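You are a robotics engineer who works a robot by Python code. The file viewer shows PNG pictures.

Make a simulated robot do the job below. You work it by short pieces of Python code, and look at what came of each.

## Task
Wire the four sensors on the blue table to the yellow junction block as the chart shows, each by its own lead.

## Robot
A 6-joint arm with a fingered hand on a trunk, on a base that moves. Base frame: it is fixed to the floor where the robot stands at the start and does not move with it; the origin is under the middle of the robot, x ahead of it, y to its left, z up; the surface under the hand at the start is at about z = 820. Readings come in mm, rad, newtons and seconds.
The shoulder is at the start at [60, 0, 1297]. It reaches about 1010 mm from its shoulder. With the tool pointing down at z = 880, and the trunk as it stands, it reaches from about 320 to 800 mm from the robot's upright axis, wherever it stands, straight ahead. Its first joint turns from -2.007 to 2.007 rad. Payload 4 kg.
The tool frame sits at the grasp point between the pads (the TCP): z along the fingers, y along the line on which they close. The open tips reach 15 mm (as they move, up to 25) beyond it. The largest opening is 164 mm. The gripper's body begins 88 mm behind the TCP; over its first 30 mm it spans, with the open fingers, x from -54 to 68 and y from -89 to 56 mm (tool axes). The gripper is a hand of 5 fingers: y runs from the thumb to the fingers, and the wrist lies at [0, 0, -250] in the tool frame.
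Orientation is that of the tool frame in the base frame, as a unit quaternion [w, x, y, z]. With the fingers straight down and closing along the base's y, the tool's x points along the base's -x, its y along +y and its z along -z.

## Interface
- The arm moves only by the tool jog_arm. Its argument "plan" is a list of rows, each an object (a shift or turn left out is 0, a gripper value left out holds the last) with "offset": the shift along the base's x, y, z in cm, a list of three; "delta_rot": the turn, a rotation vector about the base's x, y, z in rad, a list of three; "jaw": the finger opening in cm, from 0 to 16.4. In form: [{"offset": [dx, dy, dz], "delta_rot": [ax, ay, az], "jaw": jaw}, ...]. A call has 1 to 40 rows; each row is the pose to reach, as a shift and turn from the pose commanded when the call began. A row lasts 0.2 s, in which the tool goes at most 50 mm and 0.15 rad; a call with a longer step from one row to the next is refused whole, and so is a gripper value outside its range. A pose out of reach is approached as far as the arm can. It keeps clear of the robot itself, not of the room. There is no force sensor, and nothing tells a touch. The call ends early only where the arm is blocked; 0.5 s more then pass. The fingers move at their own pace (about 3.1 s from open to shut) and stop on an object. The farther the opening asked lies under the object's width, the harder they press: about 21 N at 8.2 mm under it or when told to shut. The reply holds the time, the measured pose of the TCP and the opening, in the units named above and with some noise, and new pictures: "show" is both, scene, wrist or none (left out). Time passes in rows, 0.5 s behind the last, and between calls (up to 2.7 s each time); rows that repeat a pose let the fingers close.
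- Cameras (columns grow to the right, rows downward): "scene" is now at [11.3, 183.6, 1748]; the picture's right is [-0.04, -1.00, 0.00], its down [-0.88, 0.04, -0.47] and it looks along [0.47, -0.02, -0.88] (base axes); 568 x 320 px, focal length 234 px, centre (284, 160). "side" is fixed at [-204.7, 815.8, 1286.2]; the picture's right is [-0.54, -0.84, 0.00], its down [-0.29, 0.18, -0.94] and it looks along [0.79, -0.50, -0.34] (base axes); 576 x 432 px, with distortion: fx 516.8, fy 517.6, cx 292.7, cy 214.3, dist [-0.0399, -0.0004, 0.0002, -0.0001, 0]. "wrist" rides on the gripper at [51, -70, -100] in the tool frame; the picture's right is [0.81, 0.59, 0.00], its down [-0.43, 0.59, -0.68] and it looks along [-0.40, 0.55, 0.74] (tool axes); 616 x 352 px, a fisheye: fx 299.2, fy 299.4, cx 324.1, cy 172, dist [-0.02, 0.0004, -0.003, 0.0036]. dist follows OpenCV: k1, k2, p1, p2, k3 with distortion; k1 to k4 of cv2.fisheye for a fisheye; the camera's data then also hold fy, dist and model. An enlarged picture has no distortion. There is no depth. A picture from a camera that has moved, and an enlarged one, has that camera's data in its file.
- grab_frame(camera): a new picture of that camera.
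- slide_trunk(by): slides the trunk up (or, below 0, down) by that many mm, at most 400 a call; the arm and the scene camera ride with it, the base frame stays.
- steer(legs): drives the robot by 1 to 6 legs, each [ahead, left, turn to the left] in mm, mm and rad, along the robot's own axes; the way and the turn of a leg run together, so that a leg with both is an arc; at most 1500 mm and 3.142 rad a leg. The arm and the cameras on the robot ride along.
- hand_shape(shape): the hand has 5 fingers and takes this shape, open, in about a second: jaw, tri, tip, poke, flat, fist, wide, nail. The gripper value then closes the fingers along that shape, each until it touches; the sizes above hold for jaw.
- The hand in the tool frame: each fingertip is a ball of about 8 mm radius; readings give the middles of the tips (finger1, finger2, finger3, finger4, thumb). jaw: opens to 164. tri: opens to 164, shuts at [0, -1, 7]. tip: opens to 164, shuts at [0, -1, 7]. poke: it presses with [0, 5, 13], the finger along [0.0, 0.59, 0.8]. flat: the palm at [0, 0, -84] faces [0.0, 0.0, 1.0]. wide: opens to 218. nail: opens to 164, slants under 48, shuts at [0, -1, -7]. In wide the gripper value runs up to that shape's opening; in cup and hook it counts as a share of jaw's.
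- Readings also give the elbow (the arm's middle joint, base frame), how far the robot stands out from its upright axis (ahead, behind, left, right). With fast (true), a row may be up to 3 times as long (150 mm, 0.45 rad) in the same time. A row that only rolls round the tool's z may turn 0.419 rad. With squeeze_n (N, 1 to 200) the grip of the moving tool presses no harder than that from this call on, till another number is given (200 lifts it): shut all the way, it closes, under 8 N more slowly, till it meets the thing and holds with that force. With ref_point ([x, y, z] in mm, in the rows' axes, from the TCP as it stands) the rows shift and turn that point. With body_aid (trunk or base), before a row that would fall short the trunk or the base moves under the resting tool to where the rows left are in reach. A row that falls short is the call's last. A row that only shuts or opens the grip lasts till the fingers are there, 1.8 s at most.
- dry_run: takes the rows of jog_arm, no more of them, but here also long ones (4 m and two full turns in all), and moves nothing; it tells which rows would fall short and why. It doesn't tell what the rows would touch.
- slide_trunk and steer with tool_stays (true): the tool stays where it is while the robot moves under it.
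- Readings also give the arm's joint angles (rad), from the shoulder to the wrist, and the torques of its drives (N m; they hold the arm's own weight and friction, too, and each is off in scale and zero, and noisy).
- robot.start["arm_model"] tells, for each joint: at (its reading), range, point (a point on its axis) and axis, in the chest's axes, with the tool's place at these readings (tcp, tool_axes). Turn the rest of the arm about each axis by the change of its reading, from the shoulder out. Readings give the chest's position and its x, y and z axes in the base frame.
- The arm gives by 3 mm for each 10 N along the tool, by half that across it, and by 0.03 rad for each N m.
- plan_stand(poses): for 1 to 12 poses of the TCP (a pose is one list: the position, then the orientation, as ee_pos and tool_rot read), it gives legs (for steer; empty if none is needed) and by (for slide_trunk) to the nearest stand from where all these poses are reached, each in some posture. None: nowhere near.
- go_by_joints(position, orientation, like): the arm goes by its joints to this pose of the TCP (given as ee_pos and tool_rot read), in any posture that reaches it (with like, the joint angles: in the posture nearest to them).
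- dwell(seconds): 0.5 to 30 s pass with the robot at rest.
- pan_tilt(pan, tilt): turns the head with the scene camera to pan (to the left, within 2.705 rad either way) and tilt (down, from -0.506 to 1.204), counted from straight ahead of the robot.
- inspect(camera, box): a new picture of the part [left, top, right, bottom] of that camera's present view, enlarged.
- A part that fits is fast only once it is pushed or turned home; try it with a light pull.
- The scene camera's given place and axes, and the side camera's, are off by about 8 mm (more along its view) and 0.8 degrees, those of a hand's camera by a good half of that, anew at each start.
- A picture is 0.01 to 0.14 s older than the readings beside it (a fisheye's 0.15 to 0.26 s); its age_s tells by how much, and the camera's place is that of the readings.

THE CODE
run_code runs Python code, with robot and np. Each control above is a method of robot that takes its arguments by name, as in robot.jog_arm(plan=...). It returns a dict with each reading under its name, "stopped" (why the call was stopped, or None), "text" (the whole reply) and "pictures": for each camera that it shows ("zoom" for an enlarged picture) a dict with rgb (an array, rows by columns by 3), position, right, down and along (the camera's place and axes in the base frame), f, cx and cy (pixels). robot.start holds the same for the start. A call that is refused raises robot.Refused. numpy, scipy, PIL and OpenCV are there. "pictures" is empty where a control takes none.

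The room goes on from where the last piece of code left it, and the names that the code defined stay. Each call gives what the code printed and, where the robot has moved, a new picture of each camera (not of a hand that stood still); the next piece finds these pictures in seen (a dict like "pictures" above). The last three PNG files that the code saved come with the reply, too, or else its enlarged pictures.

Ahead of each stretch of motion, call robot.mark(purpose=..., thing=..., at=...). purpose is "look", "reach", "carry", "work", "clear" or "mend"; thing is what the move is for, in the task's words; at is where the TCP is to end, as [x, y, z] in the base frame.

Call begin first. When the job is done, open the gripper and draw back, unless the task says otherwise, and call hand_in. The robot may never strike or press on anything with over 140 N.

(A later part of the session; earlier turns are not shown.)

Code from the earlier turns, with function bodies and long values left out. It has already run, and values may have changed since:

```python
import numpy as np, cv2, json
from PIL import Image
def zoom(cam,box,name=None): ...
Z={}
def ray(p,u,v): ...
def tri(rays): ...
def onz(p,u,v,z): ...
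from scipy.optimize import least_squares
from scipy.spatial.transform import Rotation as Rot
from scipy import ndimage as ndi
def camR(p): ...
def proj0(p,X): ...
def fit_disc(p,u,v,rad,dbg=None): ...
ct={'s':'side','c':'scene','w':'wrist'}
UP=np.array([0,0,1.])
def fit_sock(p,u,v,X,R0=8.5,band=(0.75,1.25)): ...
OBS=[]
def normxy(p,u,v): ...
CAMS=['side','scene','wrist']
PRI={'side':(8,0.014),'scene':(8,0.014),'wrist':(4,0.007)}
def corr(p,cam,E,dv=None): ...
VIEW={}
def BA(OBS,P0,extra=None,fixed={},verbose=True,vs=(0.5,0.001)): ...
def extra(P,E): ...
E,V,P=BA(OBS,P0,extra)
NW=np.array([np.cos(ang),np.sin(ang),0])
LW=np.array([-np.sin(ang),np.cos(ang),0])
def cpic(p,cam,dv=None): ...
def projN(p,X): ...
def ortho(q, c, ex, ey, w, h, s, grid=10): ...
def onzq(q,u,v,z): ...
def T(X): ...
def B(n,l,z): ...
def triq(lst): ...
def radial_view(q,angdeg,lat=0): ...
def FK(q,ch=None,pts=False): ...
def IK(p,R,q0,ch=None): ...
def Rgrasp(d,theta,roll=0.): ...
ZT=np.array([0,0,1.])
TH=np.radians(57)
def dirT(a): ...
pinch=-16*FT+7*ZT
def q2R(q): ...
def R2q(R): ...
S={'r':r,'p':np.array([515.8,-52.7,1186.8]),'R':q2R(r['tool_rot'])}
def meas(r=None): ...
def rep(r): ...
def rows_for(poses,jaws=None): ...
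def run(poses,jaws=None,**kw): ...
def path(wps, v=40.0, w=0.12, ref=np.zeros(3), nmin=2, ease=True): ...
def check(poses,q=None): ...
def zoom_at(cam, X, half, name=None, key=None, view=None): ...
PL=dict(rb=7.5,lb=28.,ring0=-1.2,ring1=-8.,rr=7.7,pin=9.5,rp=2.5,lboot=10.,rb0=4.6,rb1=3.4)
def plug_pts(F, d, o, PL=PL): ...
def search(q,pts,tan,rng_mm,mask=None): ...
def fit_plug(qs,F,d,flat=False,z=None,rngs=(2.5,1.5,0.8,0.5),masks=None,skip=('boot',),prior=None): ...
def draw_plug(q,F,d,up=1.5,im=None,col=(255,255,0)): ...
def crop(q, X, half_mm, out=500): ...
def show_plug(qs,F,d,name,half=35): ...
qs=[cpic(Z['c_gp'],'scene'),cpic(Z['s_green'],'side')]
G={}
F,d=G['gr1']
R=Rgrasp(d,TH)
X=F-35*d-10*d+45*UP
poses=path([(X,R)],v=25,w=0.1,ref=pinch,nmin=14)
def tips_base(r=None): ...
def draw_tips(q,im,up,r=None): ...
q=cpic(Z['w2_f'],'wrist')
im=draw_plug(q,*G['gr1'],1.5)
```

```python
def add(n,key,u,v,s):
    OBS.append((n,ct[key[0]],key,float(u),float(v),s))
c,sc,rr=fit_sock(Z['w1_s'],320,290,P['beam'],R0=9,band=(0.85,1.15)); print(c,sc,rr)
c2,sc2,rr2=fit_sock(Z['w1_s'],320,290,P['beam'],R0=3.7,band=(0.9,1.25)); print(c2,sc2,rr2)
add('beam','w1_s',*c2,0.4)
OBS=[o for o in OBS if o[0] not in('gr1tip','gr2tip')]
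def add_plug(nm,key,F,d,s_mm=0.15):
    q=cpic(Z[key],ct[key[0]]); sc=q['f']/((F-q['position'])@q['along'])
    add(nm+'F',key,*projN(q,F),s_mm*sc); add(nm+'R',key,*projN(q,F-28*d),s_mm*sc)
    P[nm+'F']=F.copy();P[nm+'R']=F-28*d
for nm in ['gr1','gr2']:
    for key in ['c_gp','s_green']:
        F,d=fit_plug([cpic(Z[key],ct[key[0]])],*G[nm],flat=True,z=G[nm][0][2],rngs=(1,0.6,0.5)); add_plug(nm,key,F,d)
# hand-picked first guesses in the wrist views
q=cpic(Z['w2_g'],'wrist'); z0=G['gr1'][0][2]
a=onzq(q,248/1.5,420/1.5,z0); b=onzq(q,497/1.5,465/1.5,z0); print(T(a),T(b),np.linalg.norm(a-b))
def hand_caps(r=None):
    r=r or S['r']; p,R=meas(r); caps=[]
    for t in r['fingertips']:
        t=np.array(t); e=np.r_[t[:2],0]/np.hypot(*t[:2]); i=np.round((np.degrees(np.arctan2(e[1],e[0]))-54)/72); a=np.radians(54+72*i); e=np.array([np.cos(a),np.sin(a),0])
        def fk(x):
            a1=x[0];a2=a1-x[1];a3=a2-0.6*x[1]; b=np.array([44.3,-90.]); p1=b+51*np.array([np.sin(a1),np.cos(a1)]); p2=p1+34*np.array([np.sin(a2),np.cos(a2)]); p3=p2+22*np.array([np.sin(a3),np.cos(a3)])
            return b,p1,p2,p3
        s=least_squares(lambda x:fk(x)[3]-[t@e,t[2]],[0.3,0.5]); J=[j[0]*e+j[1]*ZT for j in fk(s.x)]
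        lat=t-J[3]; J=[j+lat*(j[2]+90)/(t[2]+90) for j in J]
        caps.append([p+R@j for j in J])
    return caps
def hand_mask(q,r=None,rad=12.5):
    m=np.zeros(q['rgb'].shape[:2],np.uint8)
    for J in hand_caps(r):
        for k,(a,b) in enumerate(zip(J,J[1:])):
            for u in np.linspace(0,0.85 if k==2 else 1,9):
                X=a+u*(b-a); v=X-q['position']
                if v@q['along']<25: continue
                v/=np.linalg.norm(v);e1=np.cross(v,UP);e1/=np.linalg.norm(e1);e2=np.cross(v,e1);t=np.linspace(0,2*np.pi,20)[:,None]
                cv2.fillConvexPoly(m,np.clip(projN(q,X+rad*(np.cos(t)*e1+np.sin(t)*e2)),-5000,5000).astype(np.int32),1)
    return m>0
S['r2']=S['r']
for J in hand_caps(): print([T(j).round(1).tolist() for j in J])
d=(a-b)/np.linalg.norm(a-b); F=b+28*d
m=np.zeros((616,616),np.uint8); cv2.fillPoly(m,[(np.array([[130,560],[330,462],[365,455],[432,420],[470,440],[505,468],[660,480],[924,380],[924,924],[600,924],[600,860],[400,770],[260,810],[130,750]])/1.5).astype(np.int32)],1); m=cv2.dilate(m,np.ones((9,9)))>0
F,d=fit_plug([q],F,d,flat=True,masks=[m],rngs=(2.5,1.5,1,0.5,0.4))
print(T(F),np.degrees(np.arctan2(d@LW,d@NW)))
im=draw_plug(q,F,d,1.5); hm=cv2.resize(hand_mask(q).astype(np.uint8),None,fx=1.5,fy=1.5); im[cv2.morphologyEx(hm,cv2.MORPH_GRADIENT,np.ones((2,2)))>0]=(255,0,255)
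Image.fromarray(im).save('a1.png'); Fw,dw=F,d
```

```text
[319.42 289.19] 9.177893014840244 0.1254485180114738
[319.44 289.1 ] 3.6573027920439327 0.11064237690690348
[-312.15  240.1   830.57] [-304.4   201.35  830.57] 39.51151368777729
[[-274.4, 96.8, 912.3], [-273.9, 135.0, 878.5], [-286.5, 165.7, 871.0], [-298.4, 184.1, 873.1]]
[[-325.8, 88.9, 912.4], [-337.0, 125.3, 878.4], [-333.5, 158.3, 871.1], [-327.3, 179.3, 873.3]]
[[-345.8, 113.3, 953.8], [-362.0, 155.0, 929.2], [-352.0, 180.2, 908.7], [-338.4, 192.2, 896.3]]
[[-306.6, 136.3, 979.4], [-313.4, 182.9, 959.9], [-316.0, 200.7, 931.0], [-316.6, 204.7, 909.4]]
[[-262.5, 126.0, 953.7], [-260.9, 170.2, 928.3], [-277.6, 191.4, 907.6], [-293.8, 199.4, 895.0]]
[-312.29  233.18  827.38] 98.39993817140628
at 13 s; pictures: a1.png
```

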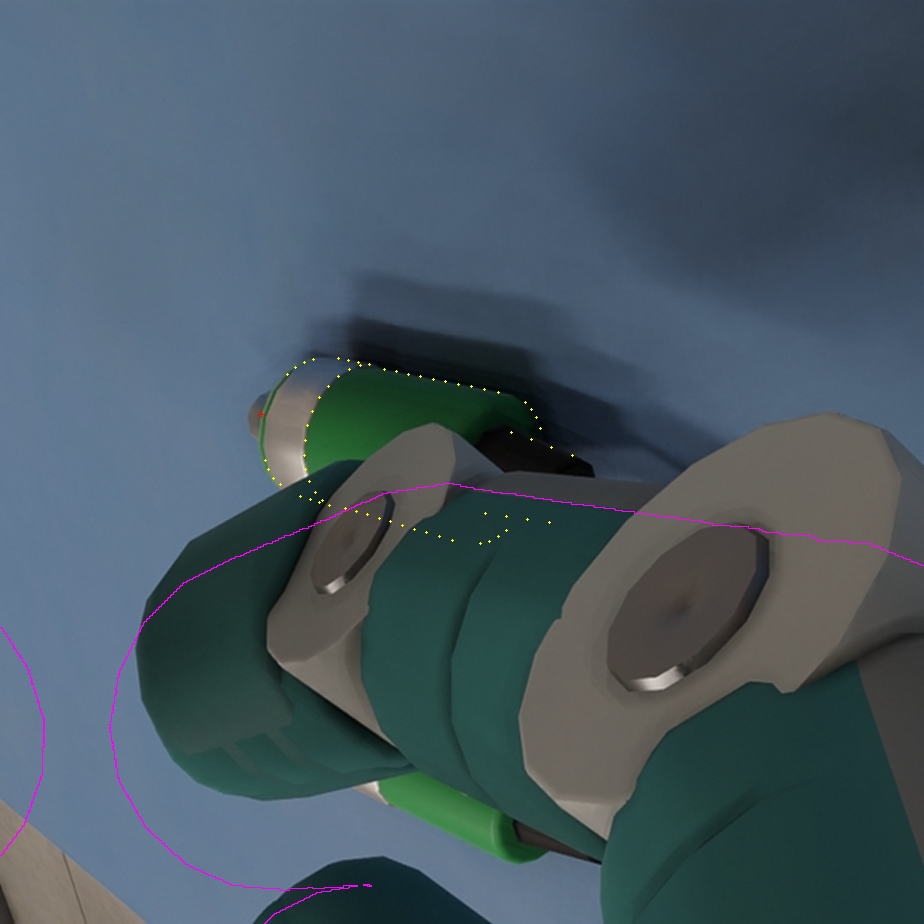

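```python
add_plug('gr1','w2_g',Fw,dw,0.25)
add('gr2R','w2_g',521/1.5,824/1.5,6)
add('pu2tip','w1_g',466,390,3)
add('gr1F','w1_g',76,434,2.5)
# fingertip end spheres in the wrist picture
def fit_circle(q,c,rad,a0,a1):
    im=np.sqrt(q['rgb'].astype(np.float32)+5); c=np.array(c,float)
    for k in (10,5,3):
        pts=[]
        for a in np.radians(np.linspace(a0,a1,30)):
            e=np.array([np.cos(a),np.sin(a)]); rs=np.arange(rad-k-3,rad+k+3,.25); xy=c+rs[:,None]*e
            prof=np.stack([ndi.map_coordinates(im[...,j],[xy[:,1],xy[:,0]],order=1) for j in range(3)],1)
            g=np.linalg.norm(ndi.gaussian_filter1d(prof,3,axis=0,order=1),axis=1); g[np.abs(rs-rad)>k]=0; pts.append(xy[np.argmax(g)])
        pts=np.array(pts); s=least_squares(lambda x:np.linalg.norm(pts-x[:2],axis=1)-x[2],[*c,rad],loss='soft_l1'); c,rad=s.x[:2],s.x[2]
    return c,rad,np.abs(s.fun).mean()
q=cpic(Z['w2_f'],'wrist'); TIPOBS=[]
for i,(c,rad,a0,a1) in enumerate([((545,305),112,70,240),((600,553),87,130,300),((382,682),86,180,360),((150,553),90,-110,60),((215,305),105,-90,70)]):
    c,rad,e=fit_circle(q,np.array(c)/1.5,rad/1.5,a0,a1); X=tips_base(S['r2'])[i]
    print(i,c*1.5,rad*np.linalg.norm(X-q['position'])/q['f'],round(e,2)); TIPOBS.append(('w2_f',i,c,S['r2']))
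def tip_res(E,ab):
    out=[]
    for key,i,c,r in TIPOBS:
        p,R=meas(r); t=np.array(r['fingertips'][i]); e=np.r_[t[:2],0]/np.hypot(*t[:2]); X=p+R@(t+ab[0]*e+ab[1]*ZT)
        cam=ct[key[0]]; o,Rc=corr(Z[key],cam,E); v=Rc.T@(X-o); dd=normxy(Z[key],*c)
        out+=list((v[:2]-dd[:2]/dd[2]*v[2])/0.7)
    return out
P['ab']=np.array([2.,-1.,0])
extra0=extra
def extra2(P,E):
    r=extra0(P,E)
    for nm in ['gr1','gr2']:
        r+=[(np.linalg.norm(P[nm+'F']-P[nm+'R'])-28)/0.2,(P[nm+'F'][2]-P[nm+'R'][2])/0.2,(P[nm+'F'][2]-P['or1tip'][2])/0.7]
    r+=[(P['gr1F'][2]-P['gr2F'][2])/0.1,(P['pu2tip'][2]-P['gr1F'][2])/0.7,(P['pu1tip'][2]-P['gr1F'][2])/0.7]
    return r
def BA2(OBS,P0,extra,verbose=True,vs=(0.5,0.0012),show=None):
    names=sorted({o[0] for o in OBS})+['ab']
    views=sorted({VIEW.get(o[2],o[1]+'0') for o in OBS if o[1]!='side'}); nv=len(views)
    ni={n:i for i,n in enumerate(names)}; vi={v:i for i,v in enumerate(views)}
    iP=np.array([ni[o[0]] for o in OBS]); iC=np.array([CAMS.index(o[1]) for o in OBS]); iV=np.array([nv if o[1]=='side' else vi[VIEW.get(o[2],o[1]+'0')] for o in OBS])
    Rc=np.array([camR(Z[o[2]]) for o in OBS]); oc=np.array([Z[o[2]]['position'] for o in OBS],float)
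    dd=np.array([normxy(Z[o[2]],o[3],o[4]) for o in OBS]); dd=dd[:,:2]/dd[:,2:]; sg=np.array([o[5]/Z[o[2]]['f'] for o in OBS])
    sc=np.r_[[1]*3,[1e-3]*3]
    def unpack(x):
        Ea=x[:18].reshape(3,6)*sc; Va=np.vstack([x[18:18+6*nv].reshape(nv,6)*sc,np.zeros(6)]); Pa=x[18+6*nv:].reshape(-1,3); return Ea,Va,Pa
    def f(x):
        Ea,Va,Pa=unpack(x); RE=Rot.from_rotvec(Ea[:,3:]).as_matrix(); RV=Rot.from_rotvec(Va[:,3:]).as_matrix()
        o=oc+np.einsum('nij,nj->ni',Rc,Ea[iC,:3])+Va[iV,:3]; R2=RV[iV]@Rc@RE[iC]; q=np.einsum('nji,nj->ni',R2,Pa[iP]-o)
        r=[((q[:,:2]/q[:,2:]-dd)/sg[:,None]).ravel()]
        for i,c in enumerate(CAMS): r+=[Ea[i,:3]/PRI[c][0],Ea[i,3:]/PRI[c][1]]
        r+=[(Va[:nv,:3]/vs[0]).ravel(),(Va[:nv,3:]/vs[1]).ravel()]
        Pd=dict(zip(names,Pa)); Ed=dict(zip(CAMS,Ea))
        r+=[extra(Pd,Ed),tip_res(Ed,Pd['ab']),(Pd['ab']-[2,-1,0])/2.5]
        return np.concatenate(r)
    x0=np.r_[np.concatenate([E[c]/sc for c in CAMS]),np.zeros(6*nv),np.concatenate([P0[n] for n in names])]
    s=least_squares(f,x0,loss='soft_l1',f_scale=2.0,max_nfev=60)
    Ea,Va,Pa=unpack(s.x); sd=np.sqrt(np.diag(np.linalg.pinv(s.jac.T@s.jac)))
    for i,c in enumerate(CAMS): print(c,Ea[i]/sc,'sd',sd[6*i:6*i+6])
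    for i,n in enumerate(names):
        if show is None or n in show: print(n,T(Pa[i]) if n!='ab' else Pa[i],'sd',sd[18+6*nv+3*i:21+6*nv+3*i])
    for v in views: print(v,Va[vi[v]]/sc)
    rr=s.fun[:2*len(OBS)].reshape(-1,2); print('rms',np.sqrt((rr**2).mean()))
    for o,e in zip(OBS,rr):
        if np.linalg.norm(e)>2.5: print('big',o[:3],e)
    return dict(zip(CAMS,Ea)),dict(zip(views,Va)),dict(zip(names,Pa))
E,V,P=BA2(OBS,P,extra2)
print(np.array(tip_res(E,P['ab'])))
```

```text
0 [544.39 309.64] 11.388734054178085 0.83
1 [610.49 563.05] 11.20628723916601 1.01
2 [380.46 682.04] 10.994032891093006 1.08
3 [148.07 557.41] 10.50739705132244 0.96
4 [201.8  314.18] 11.968670698220581 0.56
side [ 6.61 -0.26 -8.24 -1.75  4.29  1.43] sd [2.91 2.11 2.93 1.98 3.26 2.16]
scene [-4.94  0.45 -0.03  0.07 -7.78 -7.34] sd [2.6  3.81 2.18 3.57 2.9  3.19]
wrist [-0.32  3.21  7.9  -5.49 -2.52 -2.61] sd [0.49 1.18 1.52 2.47 2.65 3.01]
beam [  1.73 338.09 865.57] sd [1.85 1.78 1.47]
gate [   4.79 -323.47  865.58] sd [1.41 1.87 1.49]
gr1F [-318.38  234.19  827.47] sd [1.11 1.12 1.25]
gr1R [-314.34  206.44  827.45] sd [1.07 1.08 1.26]
gr2F [-357.8   228.    827.48] sd [1.1  1.11 1.26]
gr2R [-354.16  200.25  827.51] sd [1.06 1.07 1.26]
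gy1back [-226.74   63.13  828.29] sd [1.31 1.32 1.7 ]
gy2back [-267.25   71.12  828.32] sd [1.25 1.26 1.65]
or1tip [-188.18 -261.13  827.49] sd [1.39 1.55 1.32]
or2tip [-201.16 -299.06  827.53] sd [1.43 1.57 1.54]
p1 [  3.06  70.3  912.67] sd [1.35 1.45 1.37]
p2 [  3.05  70.31 865.64] sd [1.35 1.46 1.47]
p3 [  3.25  28.27 912.67] sd [1.29 1.45 1.37]
p4 [  3.24  28.28 865.63] sd [1.3  1.45 1.47]
p5 [  3.45 -13.91 912.66] sd [1.25 1.46 1.37]
p6 [  3.44 -13.91 865.63] sd [1.25 1.46 1.48]
p7 [  3.65 -56.03 912.66] sd [1.21 1.48 1.37]
p8 [  3.64 -56.02 865.62] sd [1.22 1.49 1.48]
pallet [   4.22 -193.2   865.58] sd [1.25 1.64 1.47]
pu1tip [-369.31   72.18  827.44] sd [1.53 1.41 1.37]
pu2tip [-408.83   64.39  827.37] sd [1.24 1.06 1.39]
stop [  2.31 207.79 865.61] sd [1.61 1.56 1.46]
ab [ 2.85 -0.7   0.  ] sd [0.57 1.76 2.5 ]
scene0 [-0.    0.02 -0.    0.02 -0.    0.07]
w1 [ 0.14  0.07 -0.14 -0.36 -0.01 -0.42]
w2 [-0.1  -0.1   0.04  0.06  0.02  0.11]
wrist0 [-0.01  0.02  0.09  0.33 -0.42  0.07]
rms 0.4612086971015255
big ('gr2R', 'wrist', 'w2_g') [ 2.15 -2.03]
[-0.38 -0.99 -0.02 -0.15 -0.85  0.53 -0.37  0.17  1.85  0.46]
at 13 s; pictures: none, as the robot has not moved
```

```python
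O=(P['p1']+P['p2']+P['p7']+P['p8'])/4; O[2]=0
LW=P['beam']-P['gate']; LW[2]=0; LW/=np.linalg.norm(LW); NW=np.cross(LW,UP)
ZP=P['gr1F'][2]; ZTAB=ZP-7.1; TH=np.radians(52)
for nm in ['gr1','gr2']:
    d=P[nm+'F']-P[nm+'R']; d[2]=0; G[nm]=(P[nm+'F'].copy(),d/np.linalg.norm(d))
def pair(r=None):
    ft=np.array((r or S['r'])['fingertips']); return (ft[0]+ft[1])/2
F,d=G['gr1']; R=Rgrasp(d,TH); ref=pair()
X=F-(28+9)*d; X[2]=ZTAB+12
poses=path([(X+14*UP-2*d,R),(X,R)],v=12,ref=ref)
check(poses); r=run(poses)
def look_plug(F,d,tag,half_w=60,sides=True):
    keys=[]
    zoom_at('wrist',F-14*d,half_w,None,'w'+tag,'w'+tag); keys.append('w'+tag)
    zoom_at('side',F-14*d,48,None,'s'+tag); keys.append('s'+tag)
    zoom_at('scene',F-14*d,47,None,'c'+tag,'c'+tag); keys.append('c'+tag)
    S['r'+tag]=S['r']
    return [cpic(Z[k],ct[k[0]]) for k in keys]
def show3(qs,F,d,name='a1.png',half=40,tips=True,extra=None):
    ims=[]
    for q in qs:
        c=crop(q,F-14*d,half,520); im=draw_plug(c,F,d,1)
        if tips: draw_tips(c,im,1)
        if extra is not None:
            for X in extra: cv2.drawMarker(im,tuple(int(round(x)) for x in projN(c,X)),(0,255,255),cv2.MARKER_TILTED_CROSS,7,1)
        ims.append(im)
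    Image.fromarray(np.hstack(ims)).save(name)
def relG(X,F,d):
    rt=np.cross(d,UP);rt/=np.linalg.norm(rt);u=np.cross(rt,d); return np.array([(X-F)@d,(X-F)@rt,(X-F)@u])
qs=look_plug(F,d,'3'); show3(qs,F,d)
print([relG(X,F,d) for X in tips_base()])
```

```text
5 rows; q min [-0.68  1.14  0.    1.67 -1.64 -0.95 -1.55] max [-0.64  1.21  0.    1.72 -1.61 -0.89 -1.54] step [0.02 0.03 0.   0.02 0.01 0.04 0.01]
t 14.1 stopped None tcp(T) [-319.66  198.41  852.  ] err [-2.32 -0.1   0.36] rot err mrad [-0.16 -0.04  1.18] w 31.3
  q [-0.68  1.2   0.    1.68 -1.6  -0.89 -1.56] tq [  1.52 -21.09   0.69  -4.28   0.31  -1.11  -0.21] chest z 1296.9
  tips f,g,z [[-19.3, 15.5, 6.7], [-19.4, -13.8, 6.3], [7.7, -22.8, 5.8], [23.6, 0.6, 6.2], [6.9, 22.3, 6.8]]
[array([-36.59,  12.35,   5.16]), array([-36.97, -16.97,   5.36]), array([-20.67, -26.01,  27.05]), array([-10.52,  -2.6 ,  39.35]), array([-20.31,  19.14,  25.82])]
at 14 s; pictures: scene, wrist, side, a1.png
```

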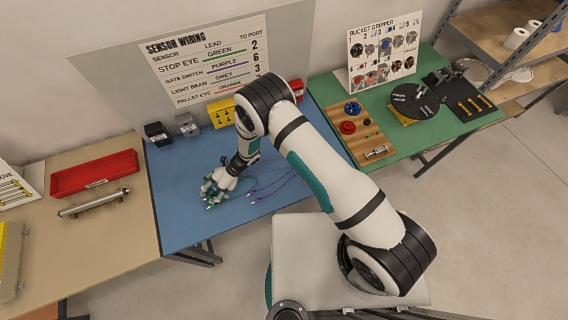

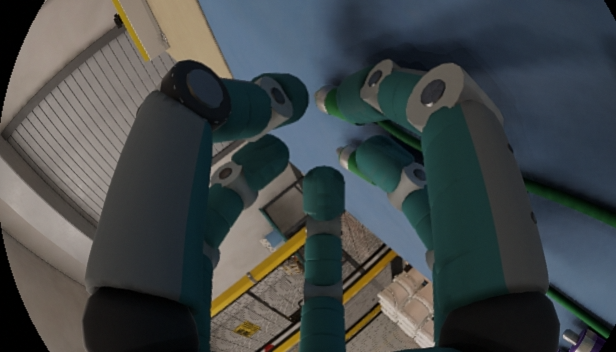

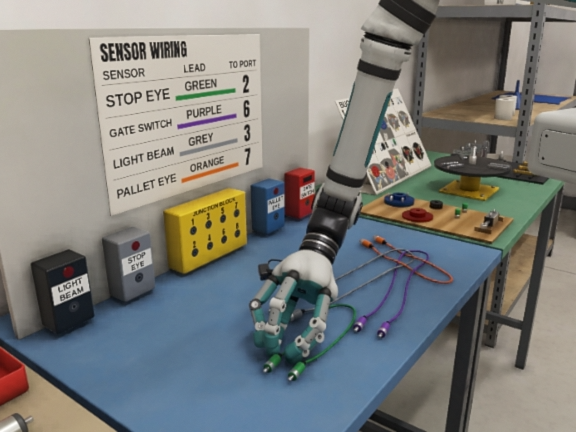

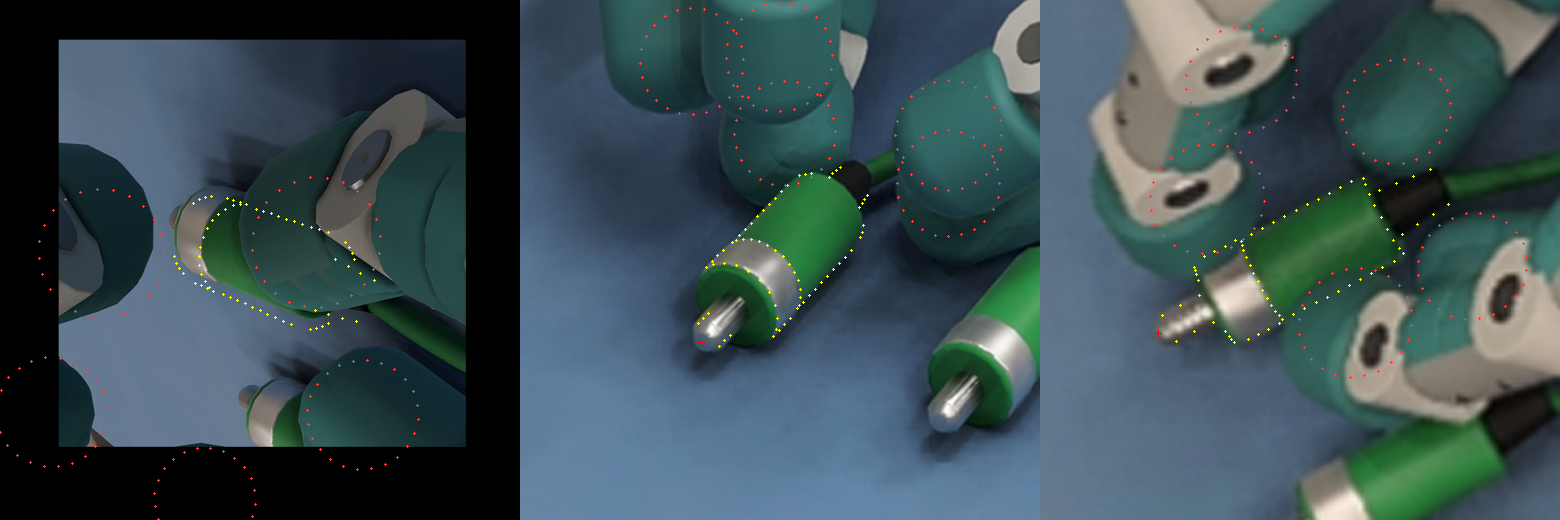

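```python
rt=np.cross(d,UP)
p1=S['p']+3.0*rt-1*UP; p2=p1-3.2*UP
r=run([(p1,S['R']),(p2,S['R'])])
qs=look_plug(F,d,'4'); show3(qs,F,d)
print([relG(X,F,d) for X in tips_base()])
```

```text
t 15.0 stopped None tcp(T) [-314.55  198.92  849.2 ] err [-0.18 -0.01  1.76] rot err mrad [-1.83  0.62  1.86] w 31.2
  q [-0.68  1.21  0.    1.66 -1.6  -0.89 -1.55] tq [  1.17 -19.81   0.32  -3.79   0.07  -0.46  -0.07] chest z 1296.9
  tips f,g,z [[-18.9, 14.2, 7.6], [-18.0, -13.5, 6.3], [7.7, -22.8, 5.8], [23.6, 0.6, 6.2], [6.9, 22.3, 6.8]]
[array([-35.84,  16.17,   2.13]), array([-36.31, -11.59,   3.73]), array([-20.88, -20.88,  24.27]), array([-10.71,   2.55,  36.53]), array([-20.5 ,  24.27,  22.97])]
at 15 s; pictures: scene, wrist, side, a1.png
```

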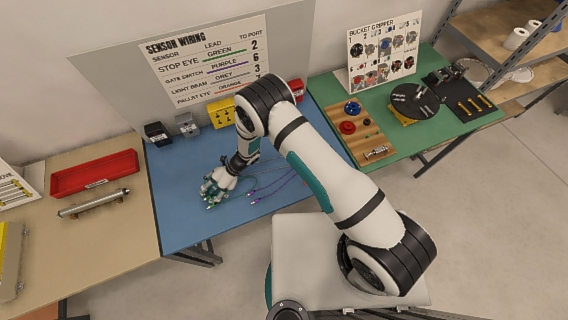

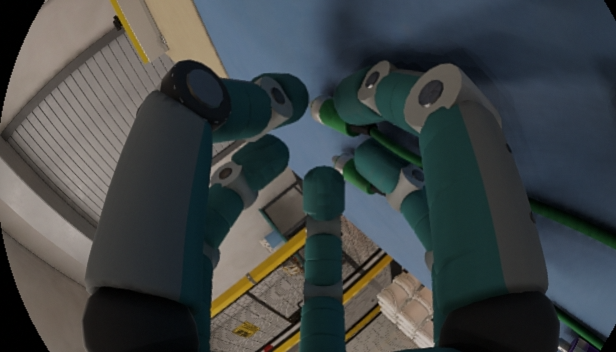

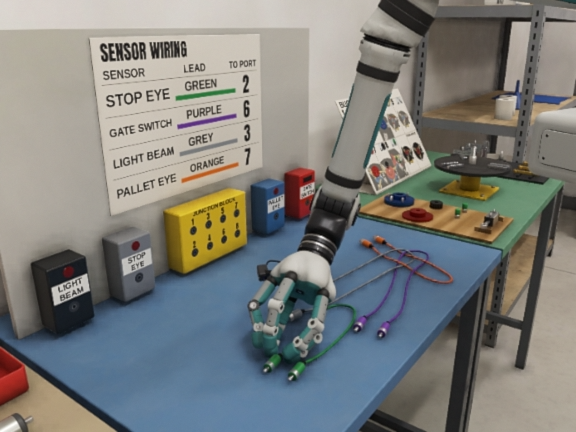

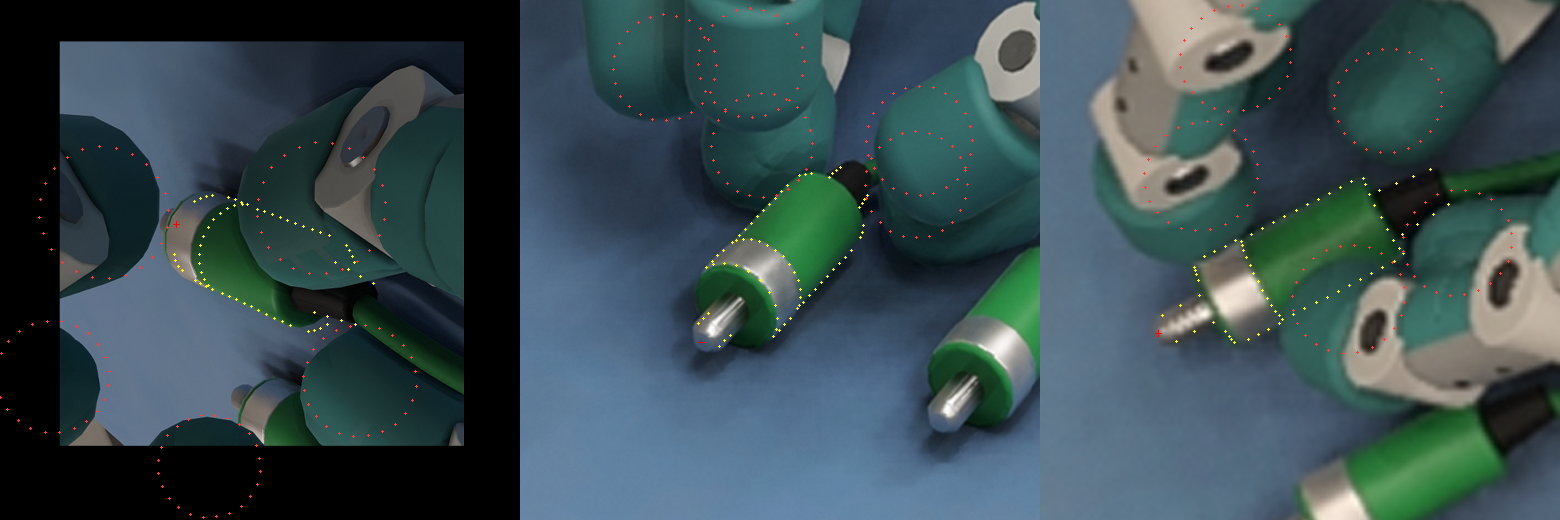

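```python
p1=S['p']-1.0*UP-0.7*rt; p2=p1-1.0*UP
r=run([(p1,S['R']),(p2,S['R']),(p2,S['R'])],[2.2,1.2,0])
qs=look_plug(F,d,'5'); show3(qs,F,d)
print([relG(X,F,d) for X in tips_base()])
```

```text
t 17.1 stopped None tcp(T) [-315.73  200.02  844.7 ] err [-0.67  1.18 -0.74] rot err mrad [-1.49 -1.15 -1.05] w 0.0
  q [-0.68  1.22  0.    1.66 -1.6  -0.89 -1.55] tq [  0.54 -20.05  -0.09  -3.99   0.32  -1.02  -0.1 ] chest z 1296.8
  tips f,g,z [[-8.2, 6.2, 7.0], [-3.2, -2.6, 7.1], [3.9, -9.5, 10.2], [8.9, 0.4, 10.4], [2.8, 8.5, 7.3]]
[array([-28.47,   7.15,   6.48]), array([-25.3 ,  -1.73,  10.35]), array([-18.5 ,  -8.53,  13.98]), array([-15.28,   1.32,  17.78]), array([-21.49,   9.39,  14.89])]
at 17 s; pictures: scene, wrist, side, a1.png
```

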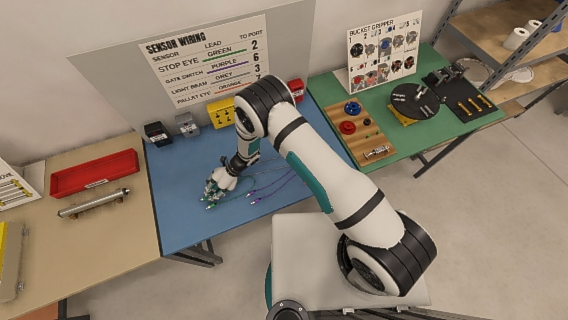

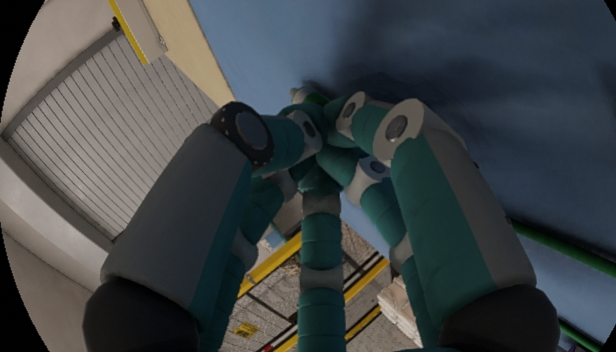

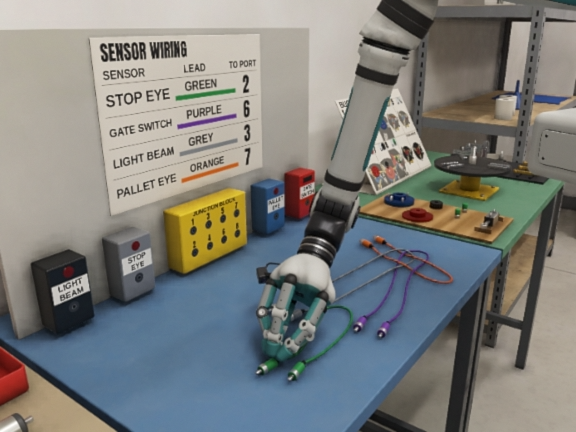

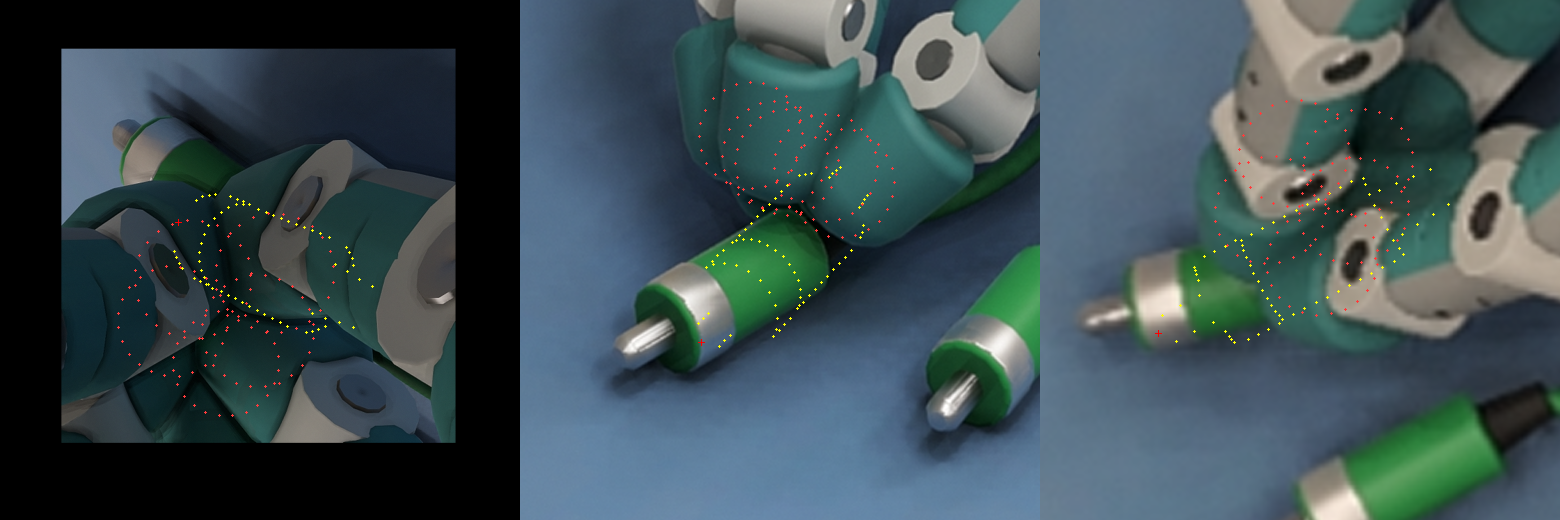

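```python
def guess_plug(qs,tips,backs):
    a,e=tri([ray(q,u+.5,v+.5) for q,(u,v) in zip(qs,tips)]); print('tip',T(a),e); return a
cs=[crop(q,F-14*d,40,520) for q in qs]
a,e=tri([ray(c,u,v) for c,(u,v) in zip(cs,[(118,130),(622-520,357),(1080-1040,320)])]); print(T(a),e)
d2=dirT(80); F2,d2=fit_plug(qs[1:],a-8.5*d2,d2,rngs=(2,1.5,1,.6,.5),skip=('boot','rear'))
print(T(F2),np.degrees(np.arctan2(d2@LW,d2@NW)),np.degrees(np.arcsin(d2[2])))
show3(qs,F2,d2,half=45)
print([relG(X,F2,d2) for X in tips_base()])
Z['w5b']=zoom('wrist',[270,70,450,250],'a2.png')
Z['s5b']=zoom('side',[245,305,341,385],'a3.png')
```

```text
[-312.34  248.61  826.08] [3.9731433111500225, 2.715966177839889, 1.9375223871588694]
[-315.47  237.65  826.72] 75.93676233642886 -7.636837998554418
[array([-34.46,  14.5 ,   2.67]), array([-35.37,   5.08,   6.45]), array([-32.15,  -3.78,  10.54]), array([-26.03,   4.13,  15.2 ]), array([-28.34,  13.95,  11.98])]
at 17 s; pictures: a1.png, a2.png, a3.png
```

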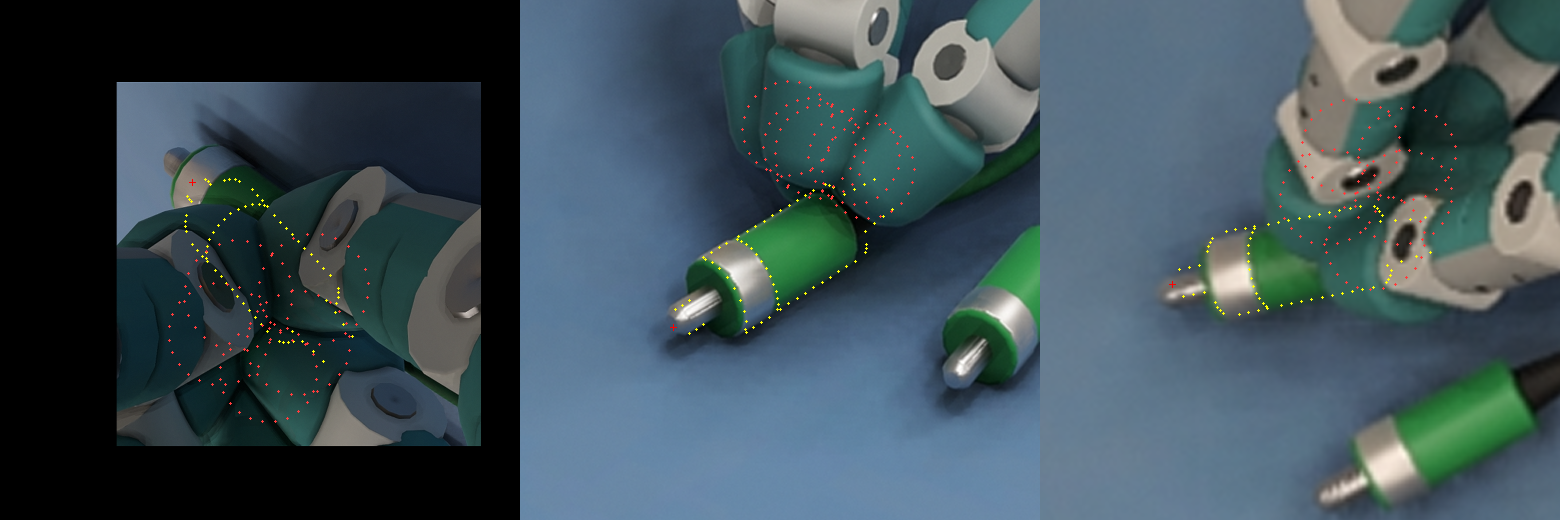

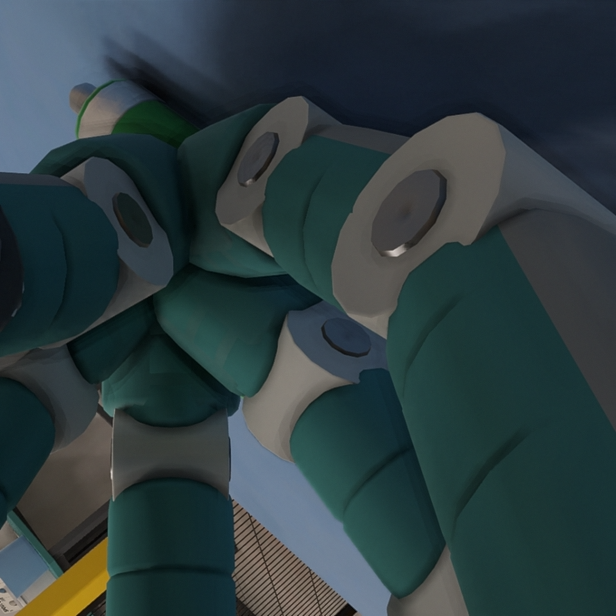

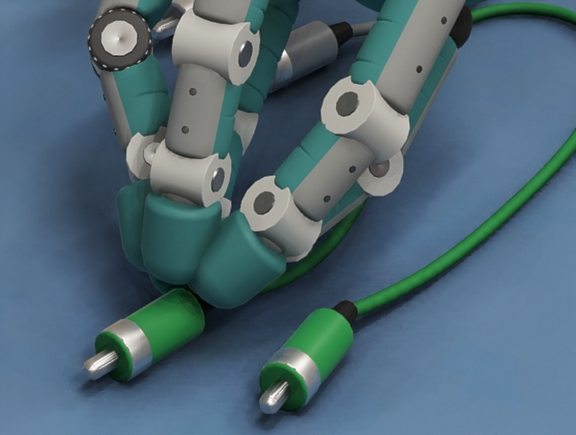

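```python
def ang(d): return np.array([np.degrees(np.arctan2(d@LW,d@NW)),np.degrees(np.arcsin(d[2]))])
F2,d2=fit_plug([qs[1]],F2,dirT(78),flat=True,z=ZP,rngs=(2,1.5,1,.6,.5),skip=('boot','rear'))
print(T(F2),ang(d2))
m=hand_mask(qs[0],rad=13)
F3,d3=fit_plug(qs[:2],F2,d2,rngs=(2.5,2,1.5,1,.6,.5),skip=('boot','rear'),masks=[m,None])
print(T(F3),ang(d3))
show3(qs,F2,d2,half=45);show3(qs,F3,d3,'a2.png',half=45)
print([relG(X,F2,d2) for X in tips_base()]);print([relG(X,F3,d3) for X in tips_base()])
```

```text
[-315.6   238.83  827.47] [82.24 -0.05]
[-313.38  236.08  825.02] [79.57 -2.41]
[array([-36.35,  10.98,   6.45]), array([-35.71,   1.57,  10.32]), array([-31.03,  -6.82,  13.95]), array([-25.25,   1.78,  17.76]), array([-29.04,  11.24,  14.87])]
[array([-33.83,   9.98,   7.51]), array([-33.79,   0.56,  11.39]), array([-29.66,  -8.04,  15.19]), array([-23.65,   0.27,  19.25]), array([-26.87,   9.9 ,  16.23])]
at 17 s; pictures: a1.png, a2.png
```

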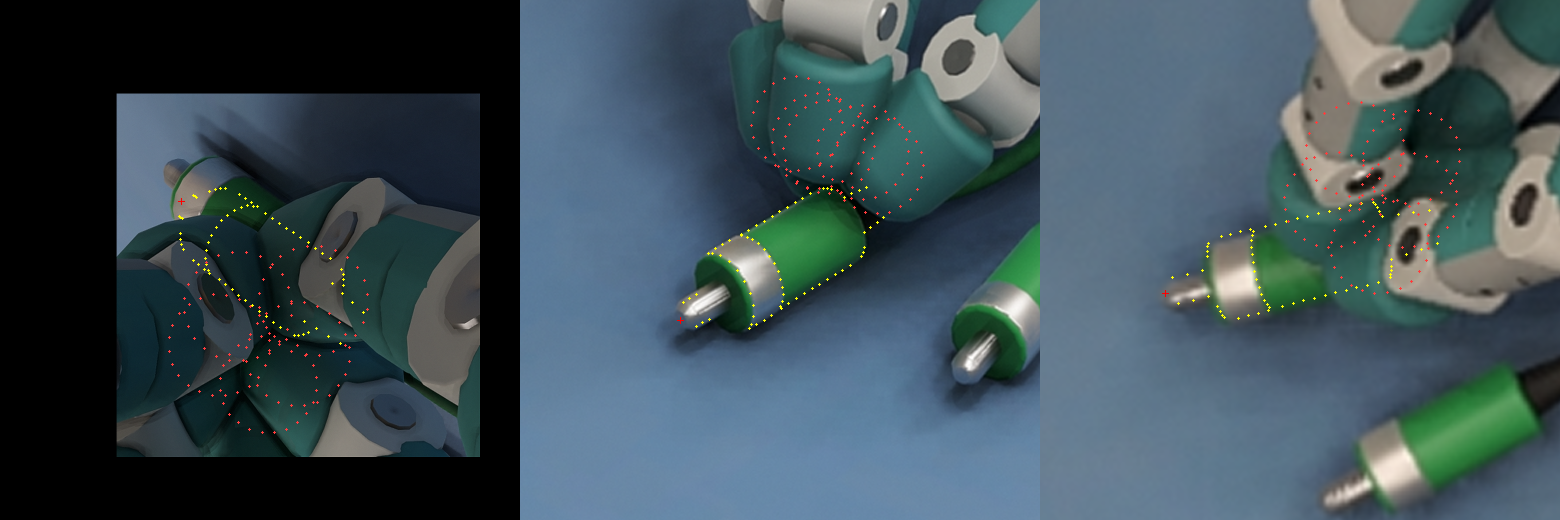

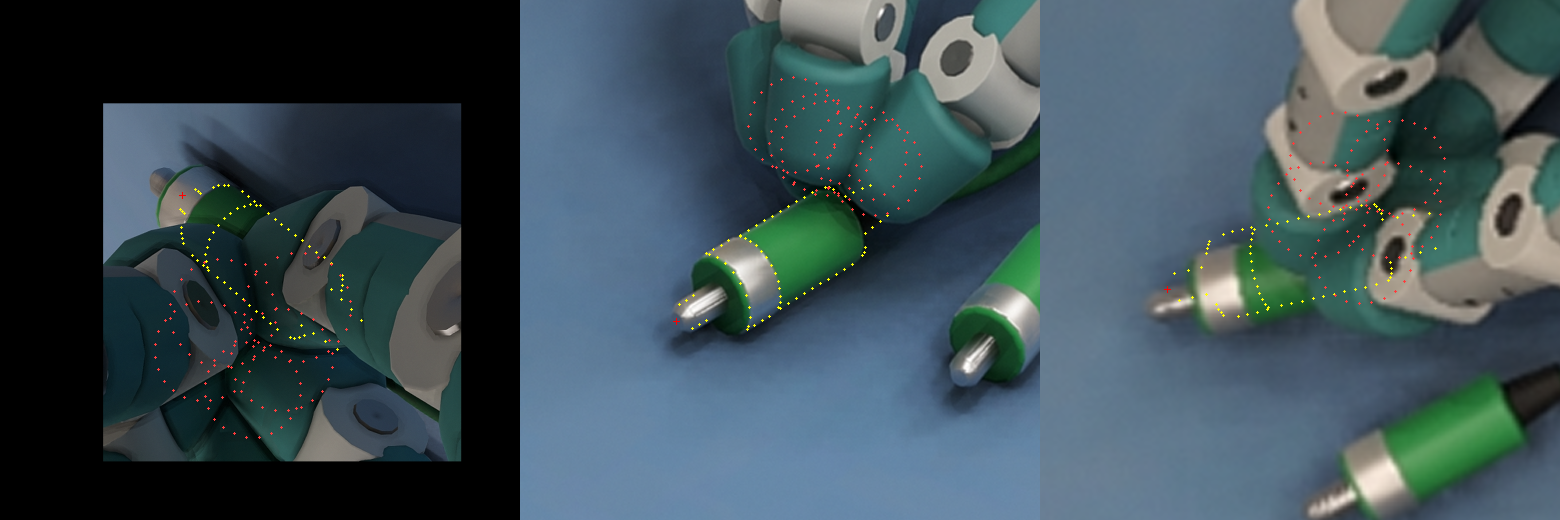

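```python
for i in range(5):
    g=robot.grab_frame(camera='wrist'); pw=g['pictures']['wrist']; print(T(pw['position']),pw['along']*1000,g.get('ee_pos'),g.get('time_s'))
print(g.keys())
print(T(Z['w5']['position']),T(Z['w4']['position']),T(Z['w3']['position']))
q=cpic(pw,'wrist'); im=cv2.resize(q['rgb'],None,fx=2.5,fy=2.5,interpolation=cv2.INTER_CUBIC)
# green cable of the other plug, traced in the first scene zoom
qc=cpic(Z['c_gp'],'scene'); tr=[(135,256),(160,251),(200,239),(240,223),(280,205),(315,187),(350,160),(366,130)]
CAB=np.array([onzq(qc,u,v,ZTAB+2) for u,v in tr])
for X in CAB: cv2.circle(im,tuple(int(x) for x in (projN(q,X)+.5)*2.5),3,(255,255,0),-1)
draw_plug(q,F2,d2,2.5,im); draw_tips(q,im,2.5)
Image.fromarray(im).save('a1.png')
q=cpic(Z['s5b'],'side'); im=draw_tips(q,draw_plug(q,F2,d2,2),2)
for X in CAB: cv2.circle(im,tuple(int(x) for x in (projN(q,X)+.5)*2),3,(255,255,0),-1)
for J in hand_caps():
    for X in J: cv2.drawMarker(im,tuple(int(x) for x in (projN(q,X)+.5)*2),(0,255,255),cv2.MARKER_CROSS,9,1)
Image.fromarray(im).save('a2.png')
```

```text
[-220.32  116.73  886.  ] [-906.4  310.7 -285.9] None None
[-220.32  116.73  886.  ] [-906.4  310.7 -285.9] None None
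[-220.32  116.73  886.  ] [-906.4  310.7 -285.9] None None
[-220.32  116.73  886.  ] [-906.4  310.7 -285.9] None None
[-220.32  116.73  886.  ] [-906.4  310.7 -285.9] None None
dict_keys(['stopped', 'text', 'taken', 'pictures'])
[-220.19  116.79  885.8 ] [-220.63  115.35  890.6 ] [-223.57  114.65  892.9 ]
at 17 s; pictures: a1.png, a2.png
```

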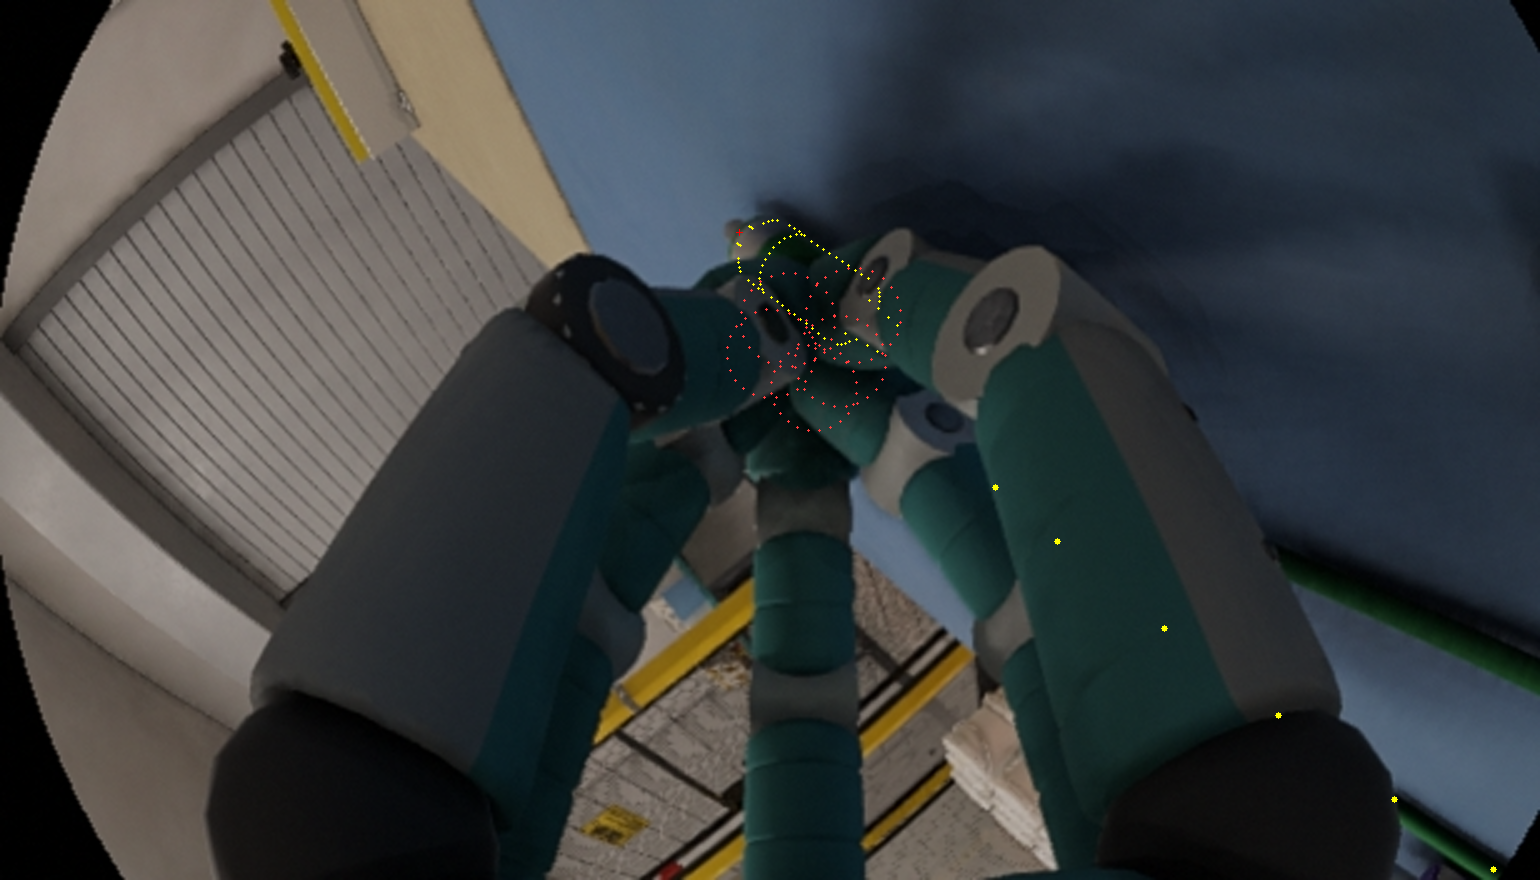

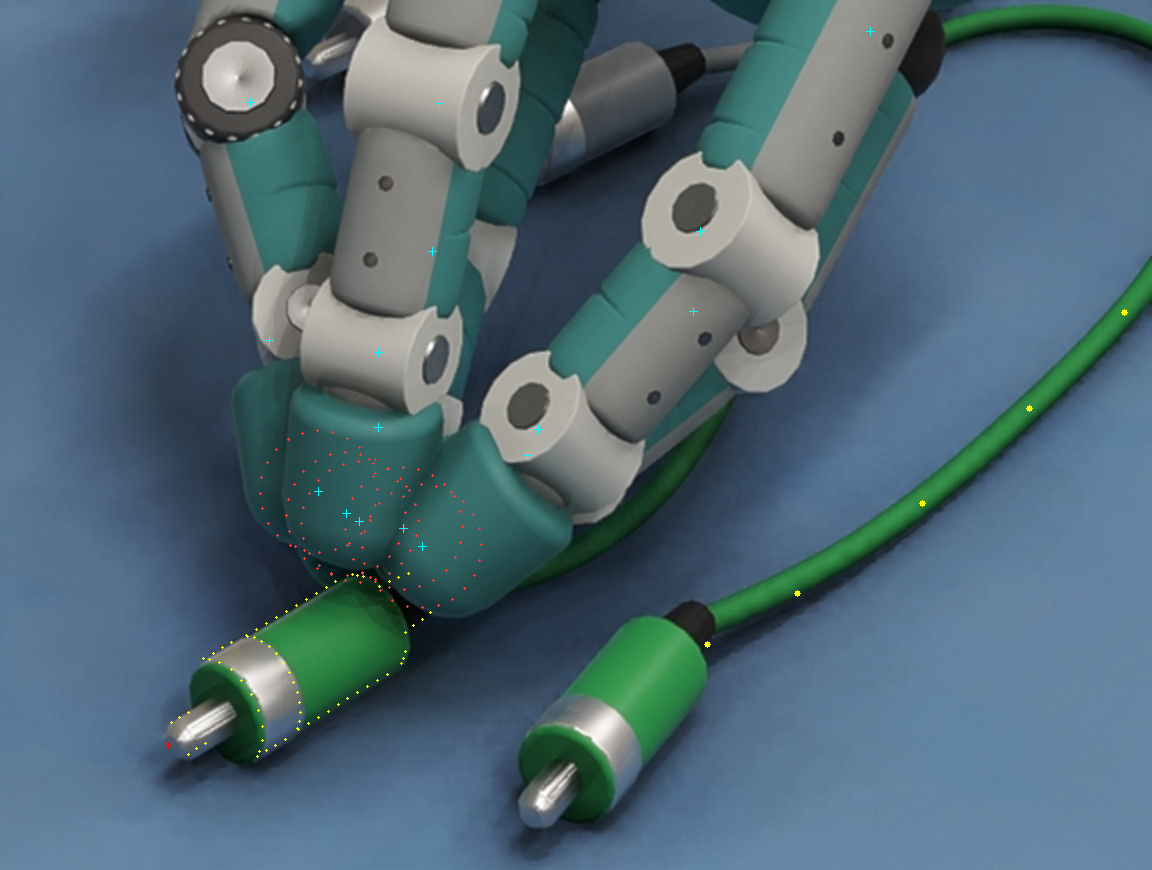

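```python
zoom_at('wrist',F2-14*d2,60,None,'w5c','w5')
ims=[]
for k in ['w5','w5b','w5c']:
    q=cpic(Z[k],'wrist'); print(k,Z[k]['age_s'],Z[k]['f'],Z[k]['cx'],Z[k]['cy'],T(Z[k]['position'])); c=crop(q,F2-14*d2,45,520); ims.append(draw_tips(c,draw_plug(c,F2,d2,1),1))
Image.fromarray(np.hstack(ims)).save('a1.png')
print(g['taken'],g['text'])
```

```text
w5 0.213 1434.7 250.1 571.6 [-220.19  116.79  885.8 ]
w5b 0.195 923.5 178.5 351.8 [-220.32  116.73  886.  ]
w5c 0.195 1421.4 318.9 620.2 [-220.32  116.73  886.  ]
 taken
at 17 s; pictures: a1.png
```

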